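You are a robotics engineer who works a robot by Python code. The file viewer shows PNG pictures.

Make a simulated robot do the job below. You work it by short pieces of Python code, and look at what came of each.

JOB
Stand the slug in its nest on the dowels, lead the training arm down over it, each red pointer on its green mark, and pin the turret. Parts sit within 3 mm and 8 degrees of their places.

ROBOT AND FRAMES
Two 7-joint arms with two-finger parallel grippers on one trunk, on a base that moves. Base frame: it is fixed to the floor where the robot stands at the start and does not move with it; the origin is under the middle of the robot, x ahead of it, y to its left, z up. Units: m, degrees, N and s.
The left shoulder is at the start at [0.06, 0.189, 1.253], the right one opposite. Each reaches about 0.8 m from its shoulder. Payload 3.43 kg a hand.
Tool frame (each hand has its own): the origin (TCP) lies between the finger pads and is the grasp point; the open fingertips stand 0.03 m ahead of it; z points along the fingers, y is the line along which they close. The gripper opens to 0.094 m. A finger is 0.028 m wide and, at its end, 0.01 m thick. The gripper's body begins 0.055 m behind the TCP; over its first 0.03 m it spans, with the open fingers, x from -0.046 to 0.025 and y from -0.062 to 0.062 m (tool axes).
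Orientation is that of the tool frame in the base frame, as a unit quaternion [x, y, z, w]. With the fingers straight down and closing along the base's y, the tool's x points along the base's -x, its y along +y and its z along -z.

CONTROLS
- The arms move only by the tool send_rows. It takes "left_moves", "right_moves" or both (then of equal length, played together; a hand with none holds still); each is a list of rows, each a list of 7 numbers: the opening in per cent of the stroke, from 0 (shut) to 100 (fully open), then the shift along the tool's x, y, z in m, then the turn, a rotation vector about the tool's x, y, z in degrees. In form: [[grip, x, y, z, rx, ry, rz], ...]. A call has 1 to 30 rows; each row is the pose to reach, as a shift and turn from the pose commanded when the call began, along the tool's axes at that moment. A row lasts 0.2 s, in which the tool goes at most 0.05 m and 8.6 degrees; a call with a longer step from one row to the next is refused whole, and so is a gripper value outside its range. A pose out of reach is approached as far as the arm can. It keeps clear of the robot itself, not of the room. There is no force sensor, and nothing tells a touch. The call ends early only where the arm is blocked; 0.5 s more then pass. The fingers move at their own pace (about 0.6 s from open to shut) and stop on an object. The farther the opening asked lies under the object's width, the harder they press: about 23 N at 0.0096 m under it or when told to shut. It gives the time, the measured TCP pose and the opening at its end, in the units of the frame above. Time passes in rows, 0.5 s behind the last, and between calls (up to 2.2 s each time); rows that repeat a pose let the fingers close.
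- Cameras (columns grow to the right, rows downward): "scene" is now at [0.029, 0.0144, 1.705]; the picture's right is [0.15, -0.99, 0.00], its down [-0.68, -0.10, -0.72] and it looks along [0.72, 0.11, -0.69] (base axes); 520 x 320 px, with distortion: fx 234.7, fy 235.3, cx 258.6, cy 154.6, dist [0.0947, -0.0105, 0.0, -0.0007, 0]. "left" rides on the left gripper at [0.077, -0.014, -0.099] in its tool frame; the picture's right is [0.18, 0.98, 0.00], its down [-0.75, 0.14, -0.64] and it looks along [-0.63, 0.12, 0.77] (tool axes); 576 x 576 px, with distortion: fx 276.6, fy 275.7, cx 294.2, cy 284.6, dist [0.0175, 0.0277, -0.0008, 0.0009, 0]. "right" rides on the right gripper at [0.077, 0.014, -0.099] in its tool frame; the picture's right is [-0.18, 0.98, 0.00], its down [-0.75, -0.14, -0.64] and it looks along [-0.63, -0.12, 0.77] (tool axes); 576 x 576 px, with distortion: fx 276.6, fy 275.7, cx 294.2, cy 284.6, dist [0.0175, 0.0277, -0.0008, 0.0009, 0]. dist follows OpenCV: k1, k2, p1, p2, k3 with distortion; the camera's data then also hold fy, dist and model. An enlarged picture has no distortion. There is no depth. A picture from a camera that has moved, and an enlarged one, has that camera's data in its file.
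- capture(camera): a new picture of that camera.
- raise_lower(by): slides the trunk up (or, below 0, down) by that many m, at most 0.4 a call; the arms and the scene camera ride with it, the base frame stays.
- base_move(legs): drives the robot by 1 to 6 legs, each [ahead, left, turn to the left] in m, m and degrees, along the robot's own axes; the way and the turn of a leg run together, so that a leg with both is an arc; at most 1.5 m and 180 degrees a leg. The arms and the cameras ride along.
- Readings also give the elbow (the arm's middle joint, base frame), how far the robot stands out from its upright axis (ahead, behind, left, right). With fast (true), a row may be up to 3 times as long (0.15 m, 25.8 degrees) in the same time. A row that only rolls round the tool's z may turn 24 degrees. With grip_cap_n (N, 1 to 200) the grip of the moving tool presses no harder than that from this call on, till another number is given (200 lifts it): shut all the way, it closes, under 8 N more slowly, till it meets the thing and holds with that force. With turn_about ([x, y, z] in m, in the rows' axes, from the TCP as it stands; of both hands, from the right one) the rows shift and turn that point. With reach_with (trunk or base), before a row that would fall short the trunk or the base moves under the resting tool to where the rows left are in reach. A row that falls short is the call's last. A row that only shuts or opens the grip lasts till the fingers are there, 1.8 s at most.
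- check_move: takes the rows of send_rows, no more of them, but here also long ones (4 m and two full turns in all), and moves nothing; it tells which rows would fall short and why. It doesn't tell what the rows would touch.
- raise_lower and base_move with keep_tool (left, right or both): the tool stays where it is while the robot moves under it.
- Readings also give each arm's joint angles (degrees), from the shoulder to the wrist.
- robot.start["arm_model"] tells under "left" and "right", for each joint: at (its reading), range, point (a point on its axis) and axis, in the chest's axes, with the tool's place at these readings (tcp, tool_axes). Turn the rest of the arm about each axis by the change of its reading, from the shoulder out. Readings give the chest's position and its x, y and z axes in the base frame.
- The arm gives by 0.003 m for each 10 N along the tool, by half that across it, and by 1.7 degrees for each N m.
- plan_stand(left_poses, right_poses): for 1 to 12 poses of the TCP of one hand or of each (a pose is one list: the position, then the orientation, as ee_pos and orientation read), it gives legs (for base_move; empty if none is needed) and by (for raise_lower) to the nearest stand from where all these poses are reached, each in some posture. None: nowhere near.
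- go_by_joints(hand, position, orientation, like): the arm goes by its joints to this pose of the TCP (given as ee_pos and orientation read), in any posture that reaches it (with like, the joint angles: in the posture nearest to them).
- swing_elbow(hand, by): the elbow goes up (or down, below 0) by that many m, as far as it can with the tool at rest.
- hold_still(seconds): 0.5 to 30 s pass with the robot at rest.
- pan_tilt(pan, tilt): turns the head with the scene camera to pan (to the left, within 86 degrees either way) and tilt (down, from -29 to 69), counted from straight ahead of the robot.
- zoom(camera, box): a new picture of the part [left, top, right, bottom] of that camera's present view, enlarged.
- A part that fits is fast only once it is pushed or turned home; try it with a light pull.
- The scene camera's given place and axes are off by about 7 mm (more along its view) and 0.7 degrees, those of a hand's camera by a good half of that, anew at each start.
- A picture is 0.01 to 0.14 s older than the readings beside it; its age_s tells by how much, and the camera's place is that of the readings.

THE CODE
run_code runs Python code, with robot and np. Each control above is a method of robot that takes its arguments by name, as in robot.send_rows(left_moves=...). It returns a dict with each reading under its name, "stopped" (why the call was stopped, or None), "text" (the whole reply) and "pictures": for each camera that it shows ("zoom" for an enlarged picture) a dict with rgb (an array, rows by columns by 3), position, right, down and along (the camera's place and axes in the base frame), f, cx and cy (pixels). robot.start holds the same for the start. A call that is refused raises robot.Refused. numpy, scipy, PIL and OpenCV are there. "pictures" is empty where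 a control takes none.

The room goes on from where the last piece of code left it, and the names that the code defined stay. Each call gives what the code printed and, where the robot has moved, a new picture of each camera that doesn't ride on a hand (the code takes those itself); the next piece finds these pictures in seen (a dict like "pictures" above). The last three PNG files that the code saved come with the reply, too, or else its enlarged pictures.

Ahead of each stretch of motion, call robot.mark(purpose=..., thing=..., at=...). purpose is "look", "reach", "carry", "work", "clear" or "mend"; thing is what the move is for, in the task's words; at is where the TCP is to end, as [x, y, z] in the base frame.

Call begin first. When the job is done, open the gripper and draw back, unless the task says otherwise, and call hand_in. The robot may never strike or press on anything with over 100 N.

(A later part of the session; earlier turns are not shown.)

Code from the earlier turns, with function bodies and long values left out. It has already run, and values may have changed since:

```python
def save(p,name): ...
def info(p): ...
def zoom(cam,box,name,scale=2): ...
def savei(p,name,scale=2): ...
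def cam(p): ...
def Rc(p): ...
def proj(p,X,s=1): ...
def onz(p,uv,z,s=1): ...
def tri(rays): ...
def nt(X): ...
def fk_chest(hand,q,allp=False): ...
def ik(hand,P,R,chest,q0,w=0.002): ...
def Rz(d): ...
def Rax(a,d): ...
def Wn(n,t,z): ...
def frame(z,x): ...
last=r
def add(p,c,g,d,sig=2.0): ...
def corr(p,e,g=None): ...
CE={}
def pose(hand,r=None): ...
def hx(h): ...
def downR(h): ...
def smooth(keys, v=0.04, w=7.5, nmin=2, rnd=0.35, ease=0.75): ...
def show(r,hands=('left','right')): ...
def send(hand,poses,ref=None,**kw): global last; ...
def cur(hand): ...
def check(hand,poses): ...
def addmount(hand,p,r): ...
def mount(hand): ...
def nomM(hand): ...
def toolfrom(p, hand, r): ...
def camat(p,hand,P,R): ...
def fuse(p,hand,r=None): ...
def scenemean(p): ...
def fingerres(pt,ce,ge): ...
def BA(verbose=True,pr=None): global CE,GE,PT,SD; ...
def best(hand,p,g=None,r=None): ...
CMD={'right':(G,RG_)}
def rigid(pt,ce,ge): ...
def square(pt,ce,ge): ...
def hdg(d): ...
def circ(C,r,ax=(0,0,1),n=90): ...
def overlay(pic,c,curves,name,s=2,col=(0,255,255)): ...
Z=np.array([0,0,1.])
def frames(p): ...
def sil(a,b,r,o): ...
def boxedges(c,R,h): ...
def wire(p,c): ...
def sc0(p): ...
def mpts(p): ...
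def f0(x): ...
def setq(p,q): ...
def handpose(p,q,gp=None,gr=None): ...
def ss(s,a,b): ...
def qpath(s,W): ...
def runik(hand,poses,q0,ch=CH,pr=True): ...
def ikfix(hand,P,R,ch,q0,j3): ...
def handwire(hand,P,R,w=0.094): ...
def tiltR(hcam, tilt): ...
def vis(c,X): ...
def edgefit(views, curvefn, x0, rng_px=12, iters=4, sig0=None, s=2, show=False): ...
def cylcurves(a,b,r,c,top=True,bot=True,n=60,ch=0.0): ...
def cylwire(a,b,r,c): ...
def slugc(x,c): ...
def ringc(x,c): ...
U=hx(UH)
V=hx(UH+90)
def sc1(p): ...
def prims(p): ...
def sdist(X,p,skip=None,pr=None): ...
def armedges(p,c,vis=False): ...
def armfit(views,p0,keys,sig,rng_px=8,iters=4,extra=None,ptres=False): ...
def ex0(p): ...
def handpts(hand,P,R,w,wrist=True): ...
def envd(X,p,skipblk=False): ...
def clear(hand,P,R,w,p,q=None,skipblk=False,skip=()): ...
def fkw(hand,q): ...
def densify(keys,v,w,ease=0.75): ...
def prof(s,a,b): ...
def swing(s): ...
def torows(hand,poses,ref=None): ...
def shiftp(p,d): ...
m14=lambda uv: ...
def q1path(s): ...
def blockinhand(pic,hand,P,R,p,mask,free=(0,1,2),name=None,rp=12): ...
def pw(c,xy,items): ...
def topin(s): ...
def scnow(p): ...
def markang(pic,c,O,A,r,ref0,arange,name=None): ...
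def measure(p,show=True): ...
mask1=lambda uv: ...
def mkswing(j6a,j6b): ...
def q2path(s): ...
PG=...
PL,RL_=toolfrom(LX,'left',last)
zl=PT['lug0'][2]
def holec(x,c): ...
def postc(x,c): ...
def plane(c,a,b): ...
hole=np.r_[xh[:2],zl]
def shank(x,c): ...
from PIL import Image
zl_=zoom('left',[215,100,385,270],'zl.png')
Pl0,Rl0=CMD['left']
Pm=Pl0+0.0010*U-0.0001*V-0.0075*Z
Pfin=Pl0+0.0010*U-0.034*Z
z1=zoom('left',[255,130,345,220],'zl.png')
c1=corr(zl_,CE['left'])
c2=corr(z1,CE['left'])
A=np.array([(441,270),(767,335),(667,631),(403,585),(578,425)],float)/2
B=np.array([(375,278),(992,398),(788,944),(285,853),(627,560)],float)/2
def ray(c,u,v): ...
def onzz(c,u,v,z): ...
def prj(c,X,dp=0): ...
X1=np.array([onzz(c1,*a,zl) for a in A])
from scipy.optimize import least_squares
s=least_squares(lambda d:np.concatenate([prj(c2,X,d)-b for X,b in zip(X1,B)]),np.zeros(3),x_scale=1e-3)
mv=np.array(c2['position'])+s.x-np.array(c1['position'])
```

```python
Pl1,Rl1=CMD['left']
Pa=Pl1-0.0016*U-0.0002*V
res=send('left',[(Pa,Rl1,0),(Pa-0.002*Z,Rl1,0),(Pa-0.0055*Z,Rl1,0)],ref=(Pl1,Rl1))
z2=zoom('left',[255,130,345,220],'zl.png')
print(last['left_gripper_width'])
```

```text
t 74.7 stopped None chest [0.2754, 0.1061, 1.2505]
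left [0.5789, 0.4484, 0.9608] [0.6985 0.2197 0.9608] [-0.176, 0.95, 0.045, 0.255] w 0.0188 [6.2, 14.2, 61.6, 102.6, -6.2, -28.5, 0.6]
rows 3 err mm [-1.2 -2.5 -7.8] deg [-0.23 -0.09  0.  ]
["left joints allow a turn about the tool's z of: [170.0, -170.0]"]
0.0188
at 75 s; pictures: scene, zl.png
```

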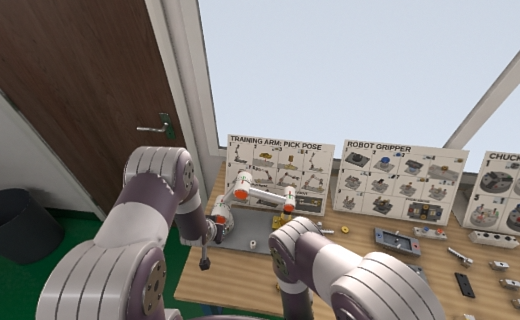

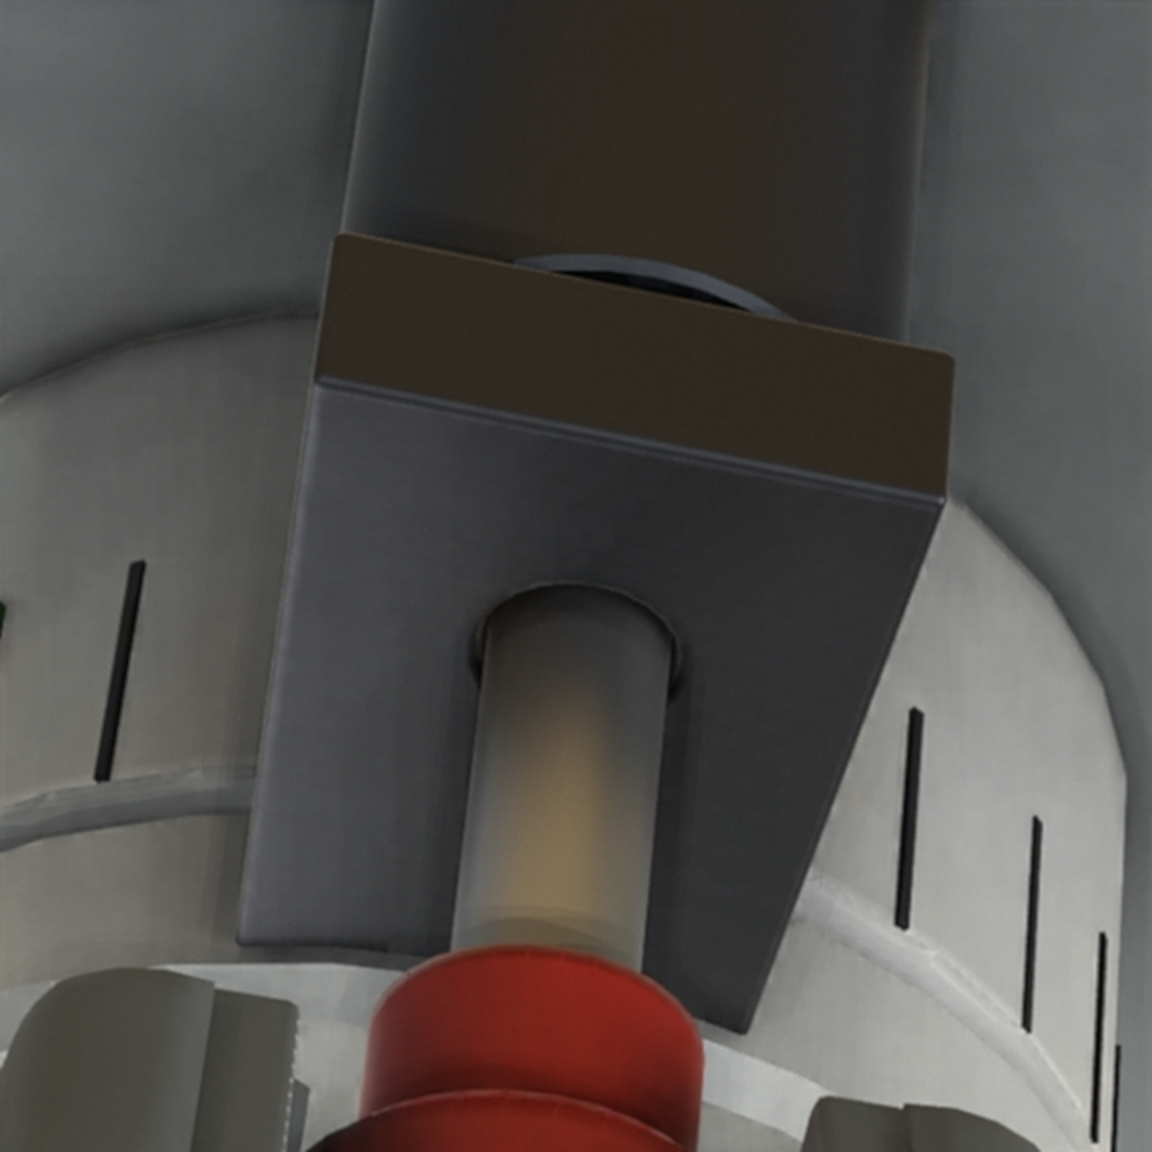

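```python
Pc=Pl0+0.0010*U-0.0001*V-0.0075*Z-0.0016*U-0.0002*V-0.0055*Z
CMD['left']=(Pc,Rl0)
Pb=Pc+0.0002*V
Phome=Pb-0.0207*Z
robot.mark(purpose='work',thing='pin',at=[float(x) for x in Phome])
res=send('left',[(Pb-d*Z,Rl0,0) for d in (0.003,0.0065,0.011,0.0155,0.019,0.0207)],ref=(Pc,Rl0))
CMD['left']=(Phome,Rl0)
z3=zoom('left',[235,140,365,270],'zl.png')
print(last['left_gripper_width'])
```

```text
t 76.0 stopped None chest [0.2751, 0.1059, 1.2506]
left [0.5806, 0.449, 0.9417] [0.7003 0.2197 0.9417] [-0.175, 0.95, 0.047, 0.255] w 0.0188 [6.1, 18.3, 63.1, 99.2, -5.6, -30.7, 0.0]
rows 6 err mm [ 0.  -1.   1.3] deg [ 0.02 -0.05 -0.05]
["left joints allow a turn about the tool's z of: [170.0, -170.0]"]
0.0188
at 76 s; pictures: scene, zl.png
```

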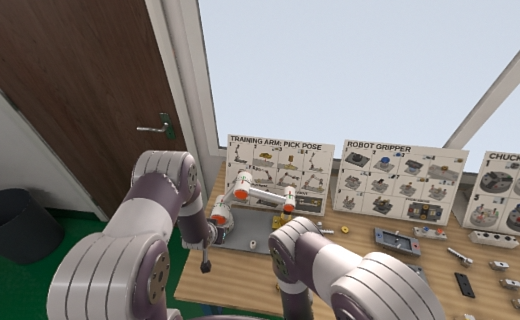

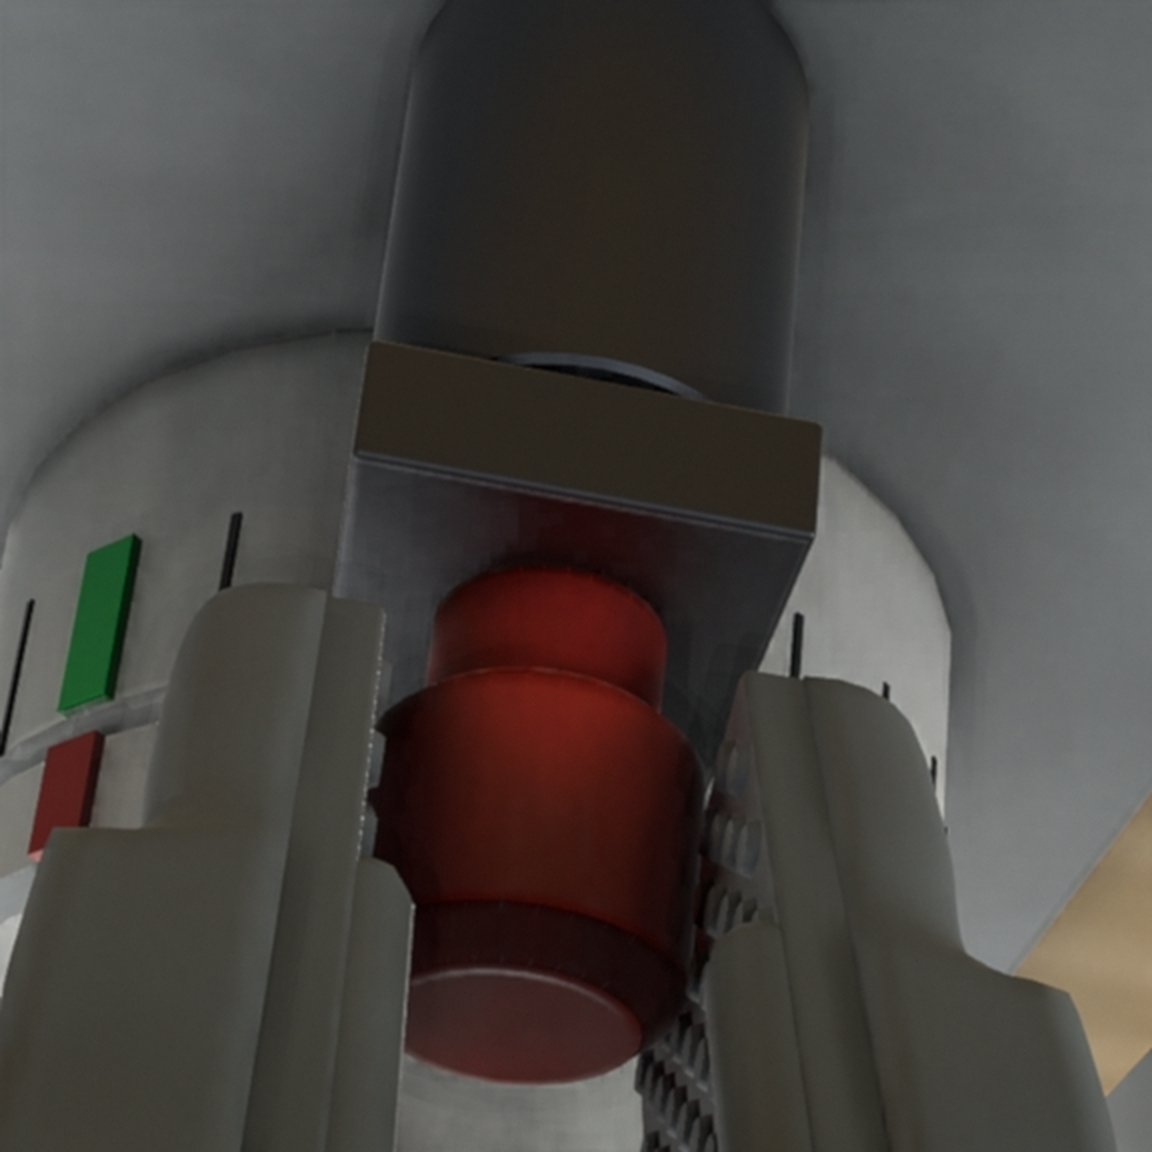

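```python
import cv2
c3=corr(z3,CE['left'])
# lug front face corners from the first close picture: top edge X1[0],X1[1]; lower edge found by same xy
def zdown(c,X,uv):
    s=least_squares(lambda h:prj(c,X-h[0]*Z)-uv,[0.008],x_scale=1e-3); return s.x[0]
th=np.mean([zdown(c1,X1[0],np.array([455,198])/2),zdown(c1,X1[1],np.array([771,262])/2)]); print('lug thickness',th)
XX=[X1[0],X1[1],X1[0]-th*Z,X1[1]-th*Z]; BB=np.array([(354,453),(815,535),(370,342),(823,425)])/2
s=least_squares(lambda d:np.concatenate([prj(c3,X,d)-b for X,b in zip(XX,BB)]),np.zeros(3),x_scale=1e-3); print(np.round(s.fun,1))
d3=s.x; mv=np.array(c3['position'])+d3-np.array(c1['position']); print('camera moved',1e3*np.array([mv@U,mv@V,mv[2]]))
pts=np.array([(437,612),(460,588),(500,571),(540,566),(590,573),(630,592),(660,625)])/2
def res_(x):
    Xs=np.array([onzz({**c3,'position':np.array(c3['position'])+d3},*p,zl+x[1]) for p in pts]); return 1e3*(np.linalg.norm((Xs-X1[4])[:,:2],axis=1)-x[0])
s2=least_squares(res_,[0.007,0.0],x_scale=1e-3); print('neck r, gap',s2.x,np.round(s2.fun,2))
im=cv2.resize(z3['rgb'],None,fx=2,fy=2,interpolation=cv2.INTER_CUBIC)
for a in np.linspace(0,2*np.pi,40):
    u=2*prj(c3,X1[4]+s2.x[0]*(np.cos(a)*U+np.sin(a)*V),d3); cv2.circle(im,(int(u[0]),int(u[1])),2,(0,255,255),-1)
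Image.fromarray(im).save('o.png')
```

```text
lug thickness 0.007692657839000043
[ 0.   0.3  0.1  0.3  0.1 -0.3 -0.3 -0.3]
camera moved [  1.5938  -0.244  -32.6136]
neck r, gap [0.0069 0.0006] [ 0.05 -0.12 -0.1   0.02  0.1   0.03  0.02]
at 76 s; pictures: o.png
```

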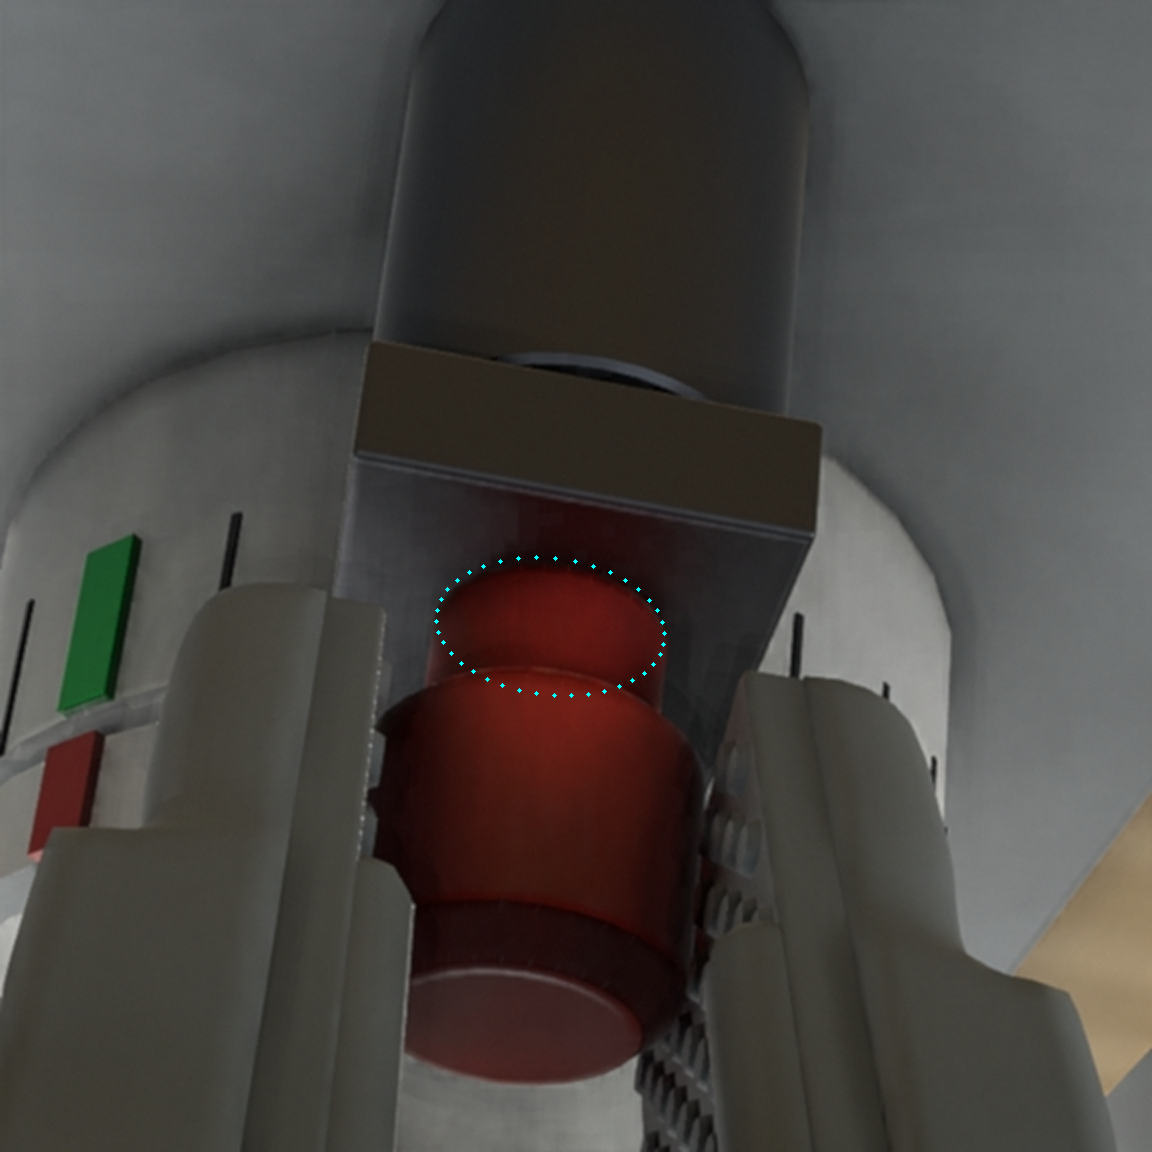

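```python
Pc,Rc=CMD['left']
Pp=Pc-0.0028*Z
res=send('left',[(Pc-0.0015*Z,Rc,0),(Pp,Rc,0)],ref=(Pc,Rc))
CMD['left']=(Pp,Rc)
z4=zoom('left',[235,140,365,270],'zl.png')
# shift of lug and of pin between the two pictures
def shift(a,b,box):
    x0,y0,x1,y1=box
    ga=cv2.cvtColor(a,cv2.COLOR_RGB2GRAY).astype(np.float32); gb=cv2.cvtColor(b,cv2.COLOR_RGB2GRAY).astype(np.float32)
    m=cv2.matchTemplate(gb[y0-20:y1+20,x0-20:x1+20],ga[y0:y1,x0:x1],cv2.TM_CCOEFF_NORMED); j=np.unravel_index(m.argmax(),m.shape); return (j[1]-20,j[0]-20,round(float(m.max()),3))
print('lug',shift(z3['rgb'],z4['rgb'],(165,160,425,275)),'pin',shift(z3['rgb'],z4['rgb'],(215,290,335,520)),'px; 8.7 px per mm')
```

```text
t 76.6 stopped None chest [0.273, 0.1049, 1.2502]
left [0.5805, 0.4489, 0.9416] [0.7002 0.2196 0.9416] [-0.176, 0.949, 0.048, 0.257] w 0.0188 [6.1, 18.5, 63.2, 99.0, -5.4, -31.0, -0.2]
rows 2 err mm [-0.1 -1.1  4. ] deg [ 0.15 -0.28  0.1 ]
["left joints allow a turn about the tool's z of: [170.0, -170.0]"]
lug (np.int64(0), np.int64(0), 0.99) pin (np.int64(0), np.int64(0), 0.991) px; 8.7 px per mm
at 77 s; pictures: scene, zl.png
```

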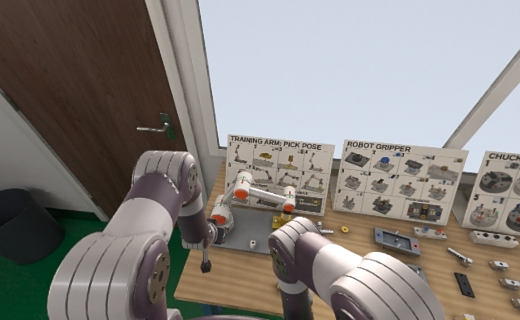

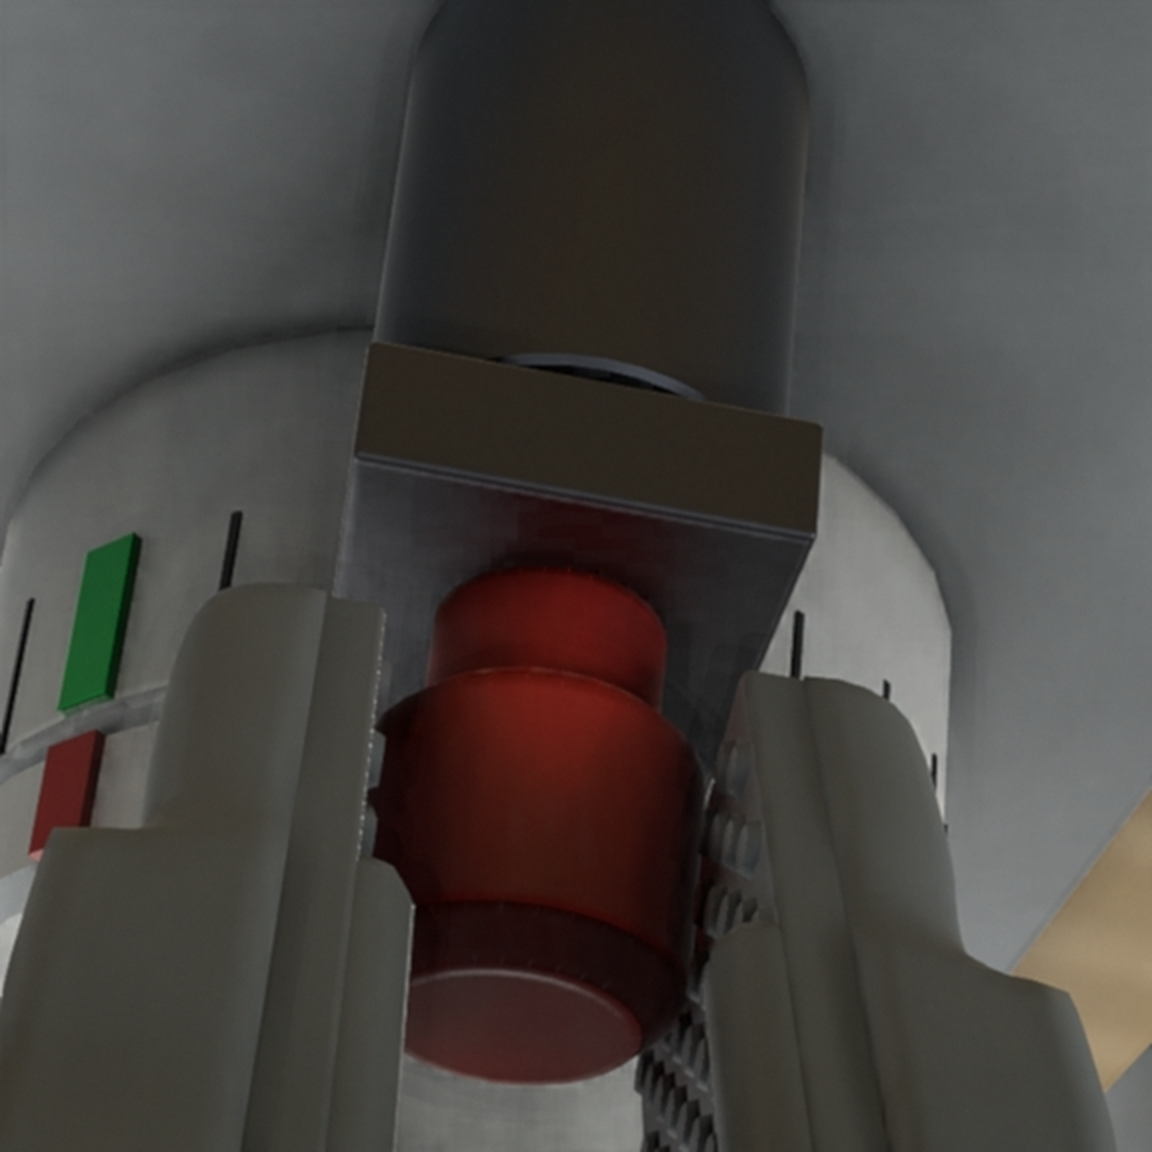

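```python
Pc,Rc=CMD['left']
Pn=Pc+0.0038*Z
tzl=Rc[:,2]
PendL=Pn-0.06*tzl-0.035*V+0.04*Z
keysL=[(Pn,Rc,45),(Pn-0.045*tzl,Rc,45),(PendL,Rc,70)]
pathL=smooth(keysL,v=0.035)
rowsL=[(Pn,Rc,0),(Pn,Rc,45)]+pathL
print(robot.check_move(left_moves=torows('left',rowsL,(Pc,Rc)))['text'])
for p in rowsL:
    print('  ',np.round(nt(p[0]),4),round(p[2]),clear('left',p[0],p[1],max(0.019,0.094*p[2]/100),PG))
```

```text
every row is in reach
   [0.7006 0.2206 0.9414] 0 ['fing-cS 15', 'body-cS 43']
   [0.7006 0.2206 0.9414] 45 ['fing-cS 18', 'body-cS 43']
   [0.6971 0.2206 0.9475] 45 ['fing-cS 18', 'body-cS 50']
   [0.6865 0.2204 0.9659] 45 ['fing-cS 25', 'body-cS 71']
   [0.6709 0.2203 0.9893] 49 ['fing-cS 41', 'body-cE 86']
   [0.6533 0.2201 1.0114] 60 ['fing-cS 63', 'body-cE 96']
   [0.64   0.2199 1.0279] 67 ['fing-cS 82', 'body-cE 107']
   [0.6356 0.2199 1.0334] 70 ['fing-cS 88', 'body-cE 111']
at 77 s; pictures: scene
```

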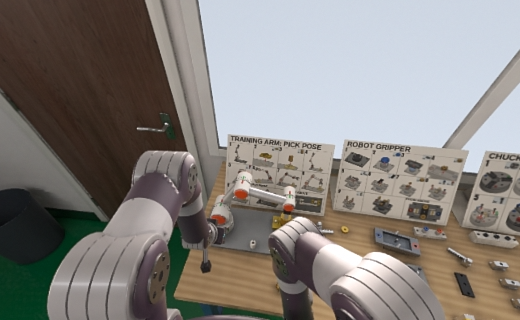

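```python
robot.mark(purpose='clear',thing='pin',at=[float(x) for x in PendL])
res=send('left',rowsL,ref=(Pc,Rc))
CMD['left']=(PendL,Rc)
l=robot.capture(camera='left')['pictures']['left']; Image.fromarray(l['rgb']).save('l.png')
s=robot.capture(camera='scene')['pictures']['scene']
zs=zoom('scene',[200,160,320,260],'zs.png')
print(last['left_gripper_width'],last['right_gripper_width'])
```

```text
t 79.2 stopped None chest [0.2749, 0.1058, 1.2545]
left [0.52, 0.4266, 1.0337] [0.6357 0.2197 1.0337] [-0.176, 0.95, 0.044, 0.254] w 0.0656 [8.2, -4.5, 57.7, 124.5, -8.6, -27.7, 1.1]
rows 8 err mm [ 0.1 -0.1  0.3] deg [-0.35 -0.   -0.02]
["left joints allow a turn about the tool's z of: [170.0, -170.0]"]
0.0656 0.0657
at 79 s; pictures: scene, l.png, zs.png
```

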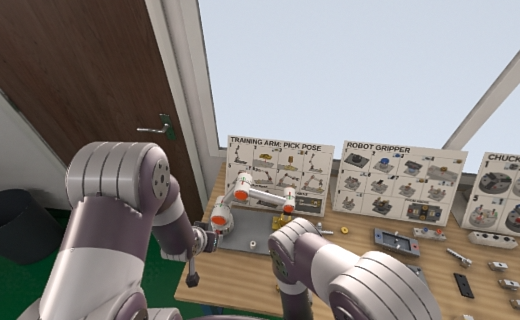

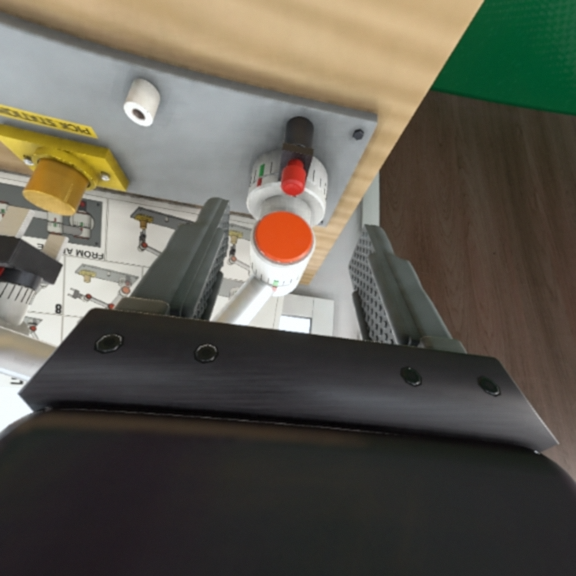

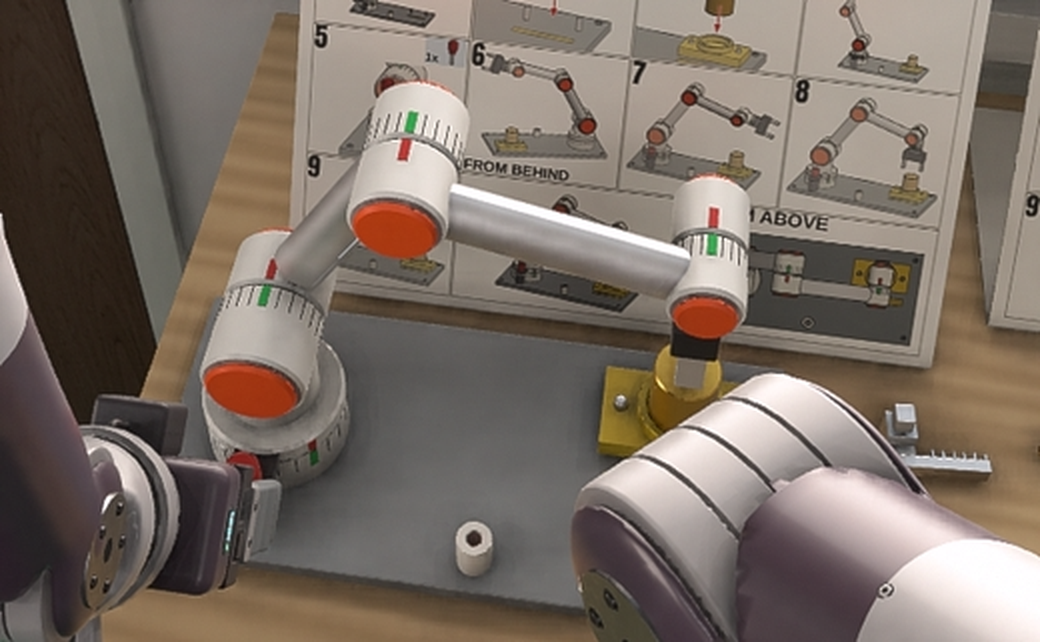

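```python
print(measure(PG))
a=robot.zoom(camera='left',box=[240,110,340,210])['pictures']['zoom']['rgb']
b=robot.zoom(camera='left',box=[0,95,150,245])['pictures']['zoom']['rgb']
c=robot.zoom(camera='right',box=[300,120,400,220])['pictures']['zoom']['rgb']
Image.fromarray(np.hstack([x[::-1,::-1] for x in (a,b,c)])).save('f.png')
```

```text
Traceback (most recent call last):
  File "code65", line 20, in measure
    u,v=proj(scnow(seen['scene']),O+A*0.018+Z*r)[0]
             ~~~~~^^^^^^^^^^^^^^^
  File "code65", line 3, in scnow
    q=sc1(p); q['position']=q['position']+np.array([0,0,p['position'][2]-1.705]); return q
  File "code45", line 8, in sc1
    return corr(q,CE['scene'],GE['S1'])
  File "code15", line 31, in corr
    R=Rc(p); q=dict(p); pos=np.array(p['position'],float)+R@e[:3]; R2=R@Rot.from_rotvec(np.radians(e[3:6])).as_matrix()
TypeError: 'numpy.ndarray' object is not callable
at 79 s; pictures: none, as the robot has not moved
```

```python
def Rc(p): return np.column_stack([p['right'],p['down'],p['along']]).astype(float)
try: print(measure(PG))
except Exception as e: print('err',e)
a=robot.zoom(camera='left',box=[240,110,340,210])['pictures']['zoom']['rgb']
b=robot.zoom(camera='left',box=[0,95,150,245])['pictures']['zoom']['rgb']
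c=robot.zoom(camera='right',box=[300,120,400,220])['pictures']['zoom']['rgb']
Image.fromarray(np.hstack([x[::-1,::-1] for x in (a,b,c)])).save('f.png')
```

```text
shoulder pointer - mark -0.25 deg {'red': [0.7, 9.2], 'green': [1.0, 9.3]}
elbow pointer - mark -0.05 deg {'red': [0.5, 11.1], 'green': [0.5, 11.2]}
wrist pointer - mark 0.00 deg {'red': [-0.3, 13.4], 'green': [-0.3, 13.4]}
{'shoulder': np.float64(-0.25000000000000355), 'elbow': np.float64(-0.05000000000000088), 'wrist': np.float64(0.0)}
at 79 s; pictures: m.png, f.png
```

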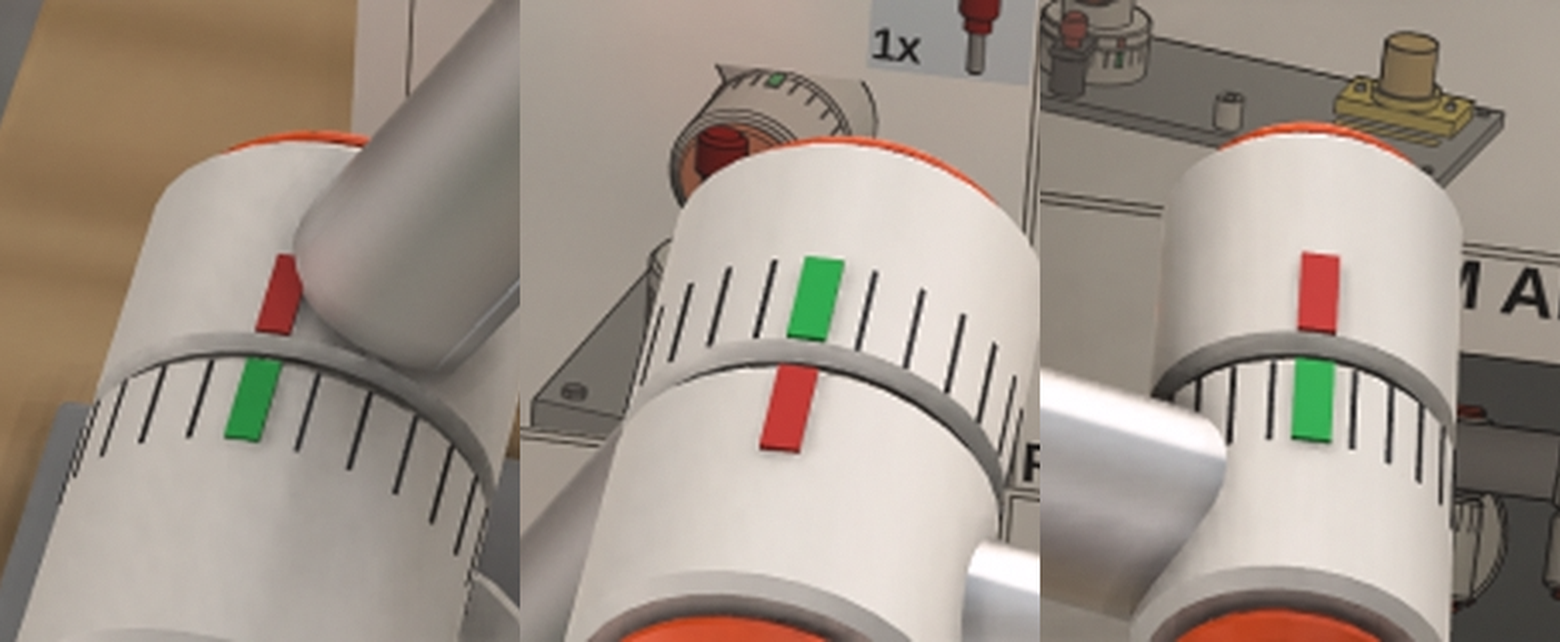

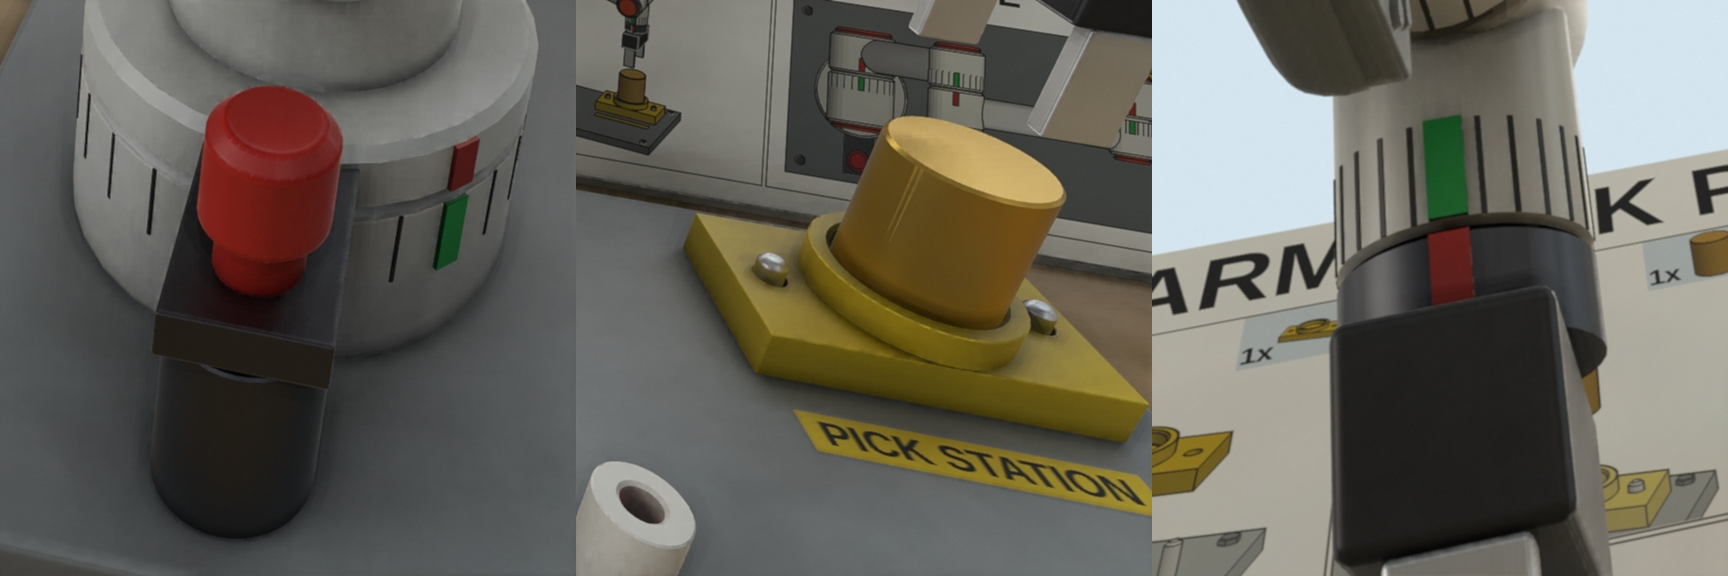

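Request:
hand_in()

```text
Handed in.
```

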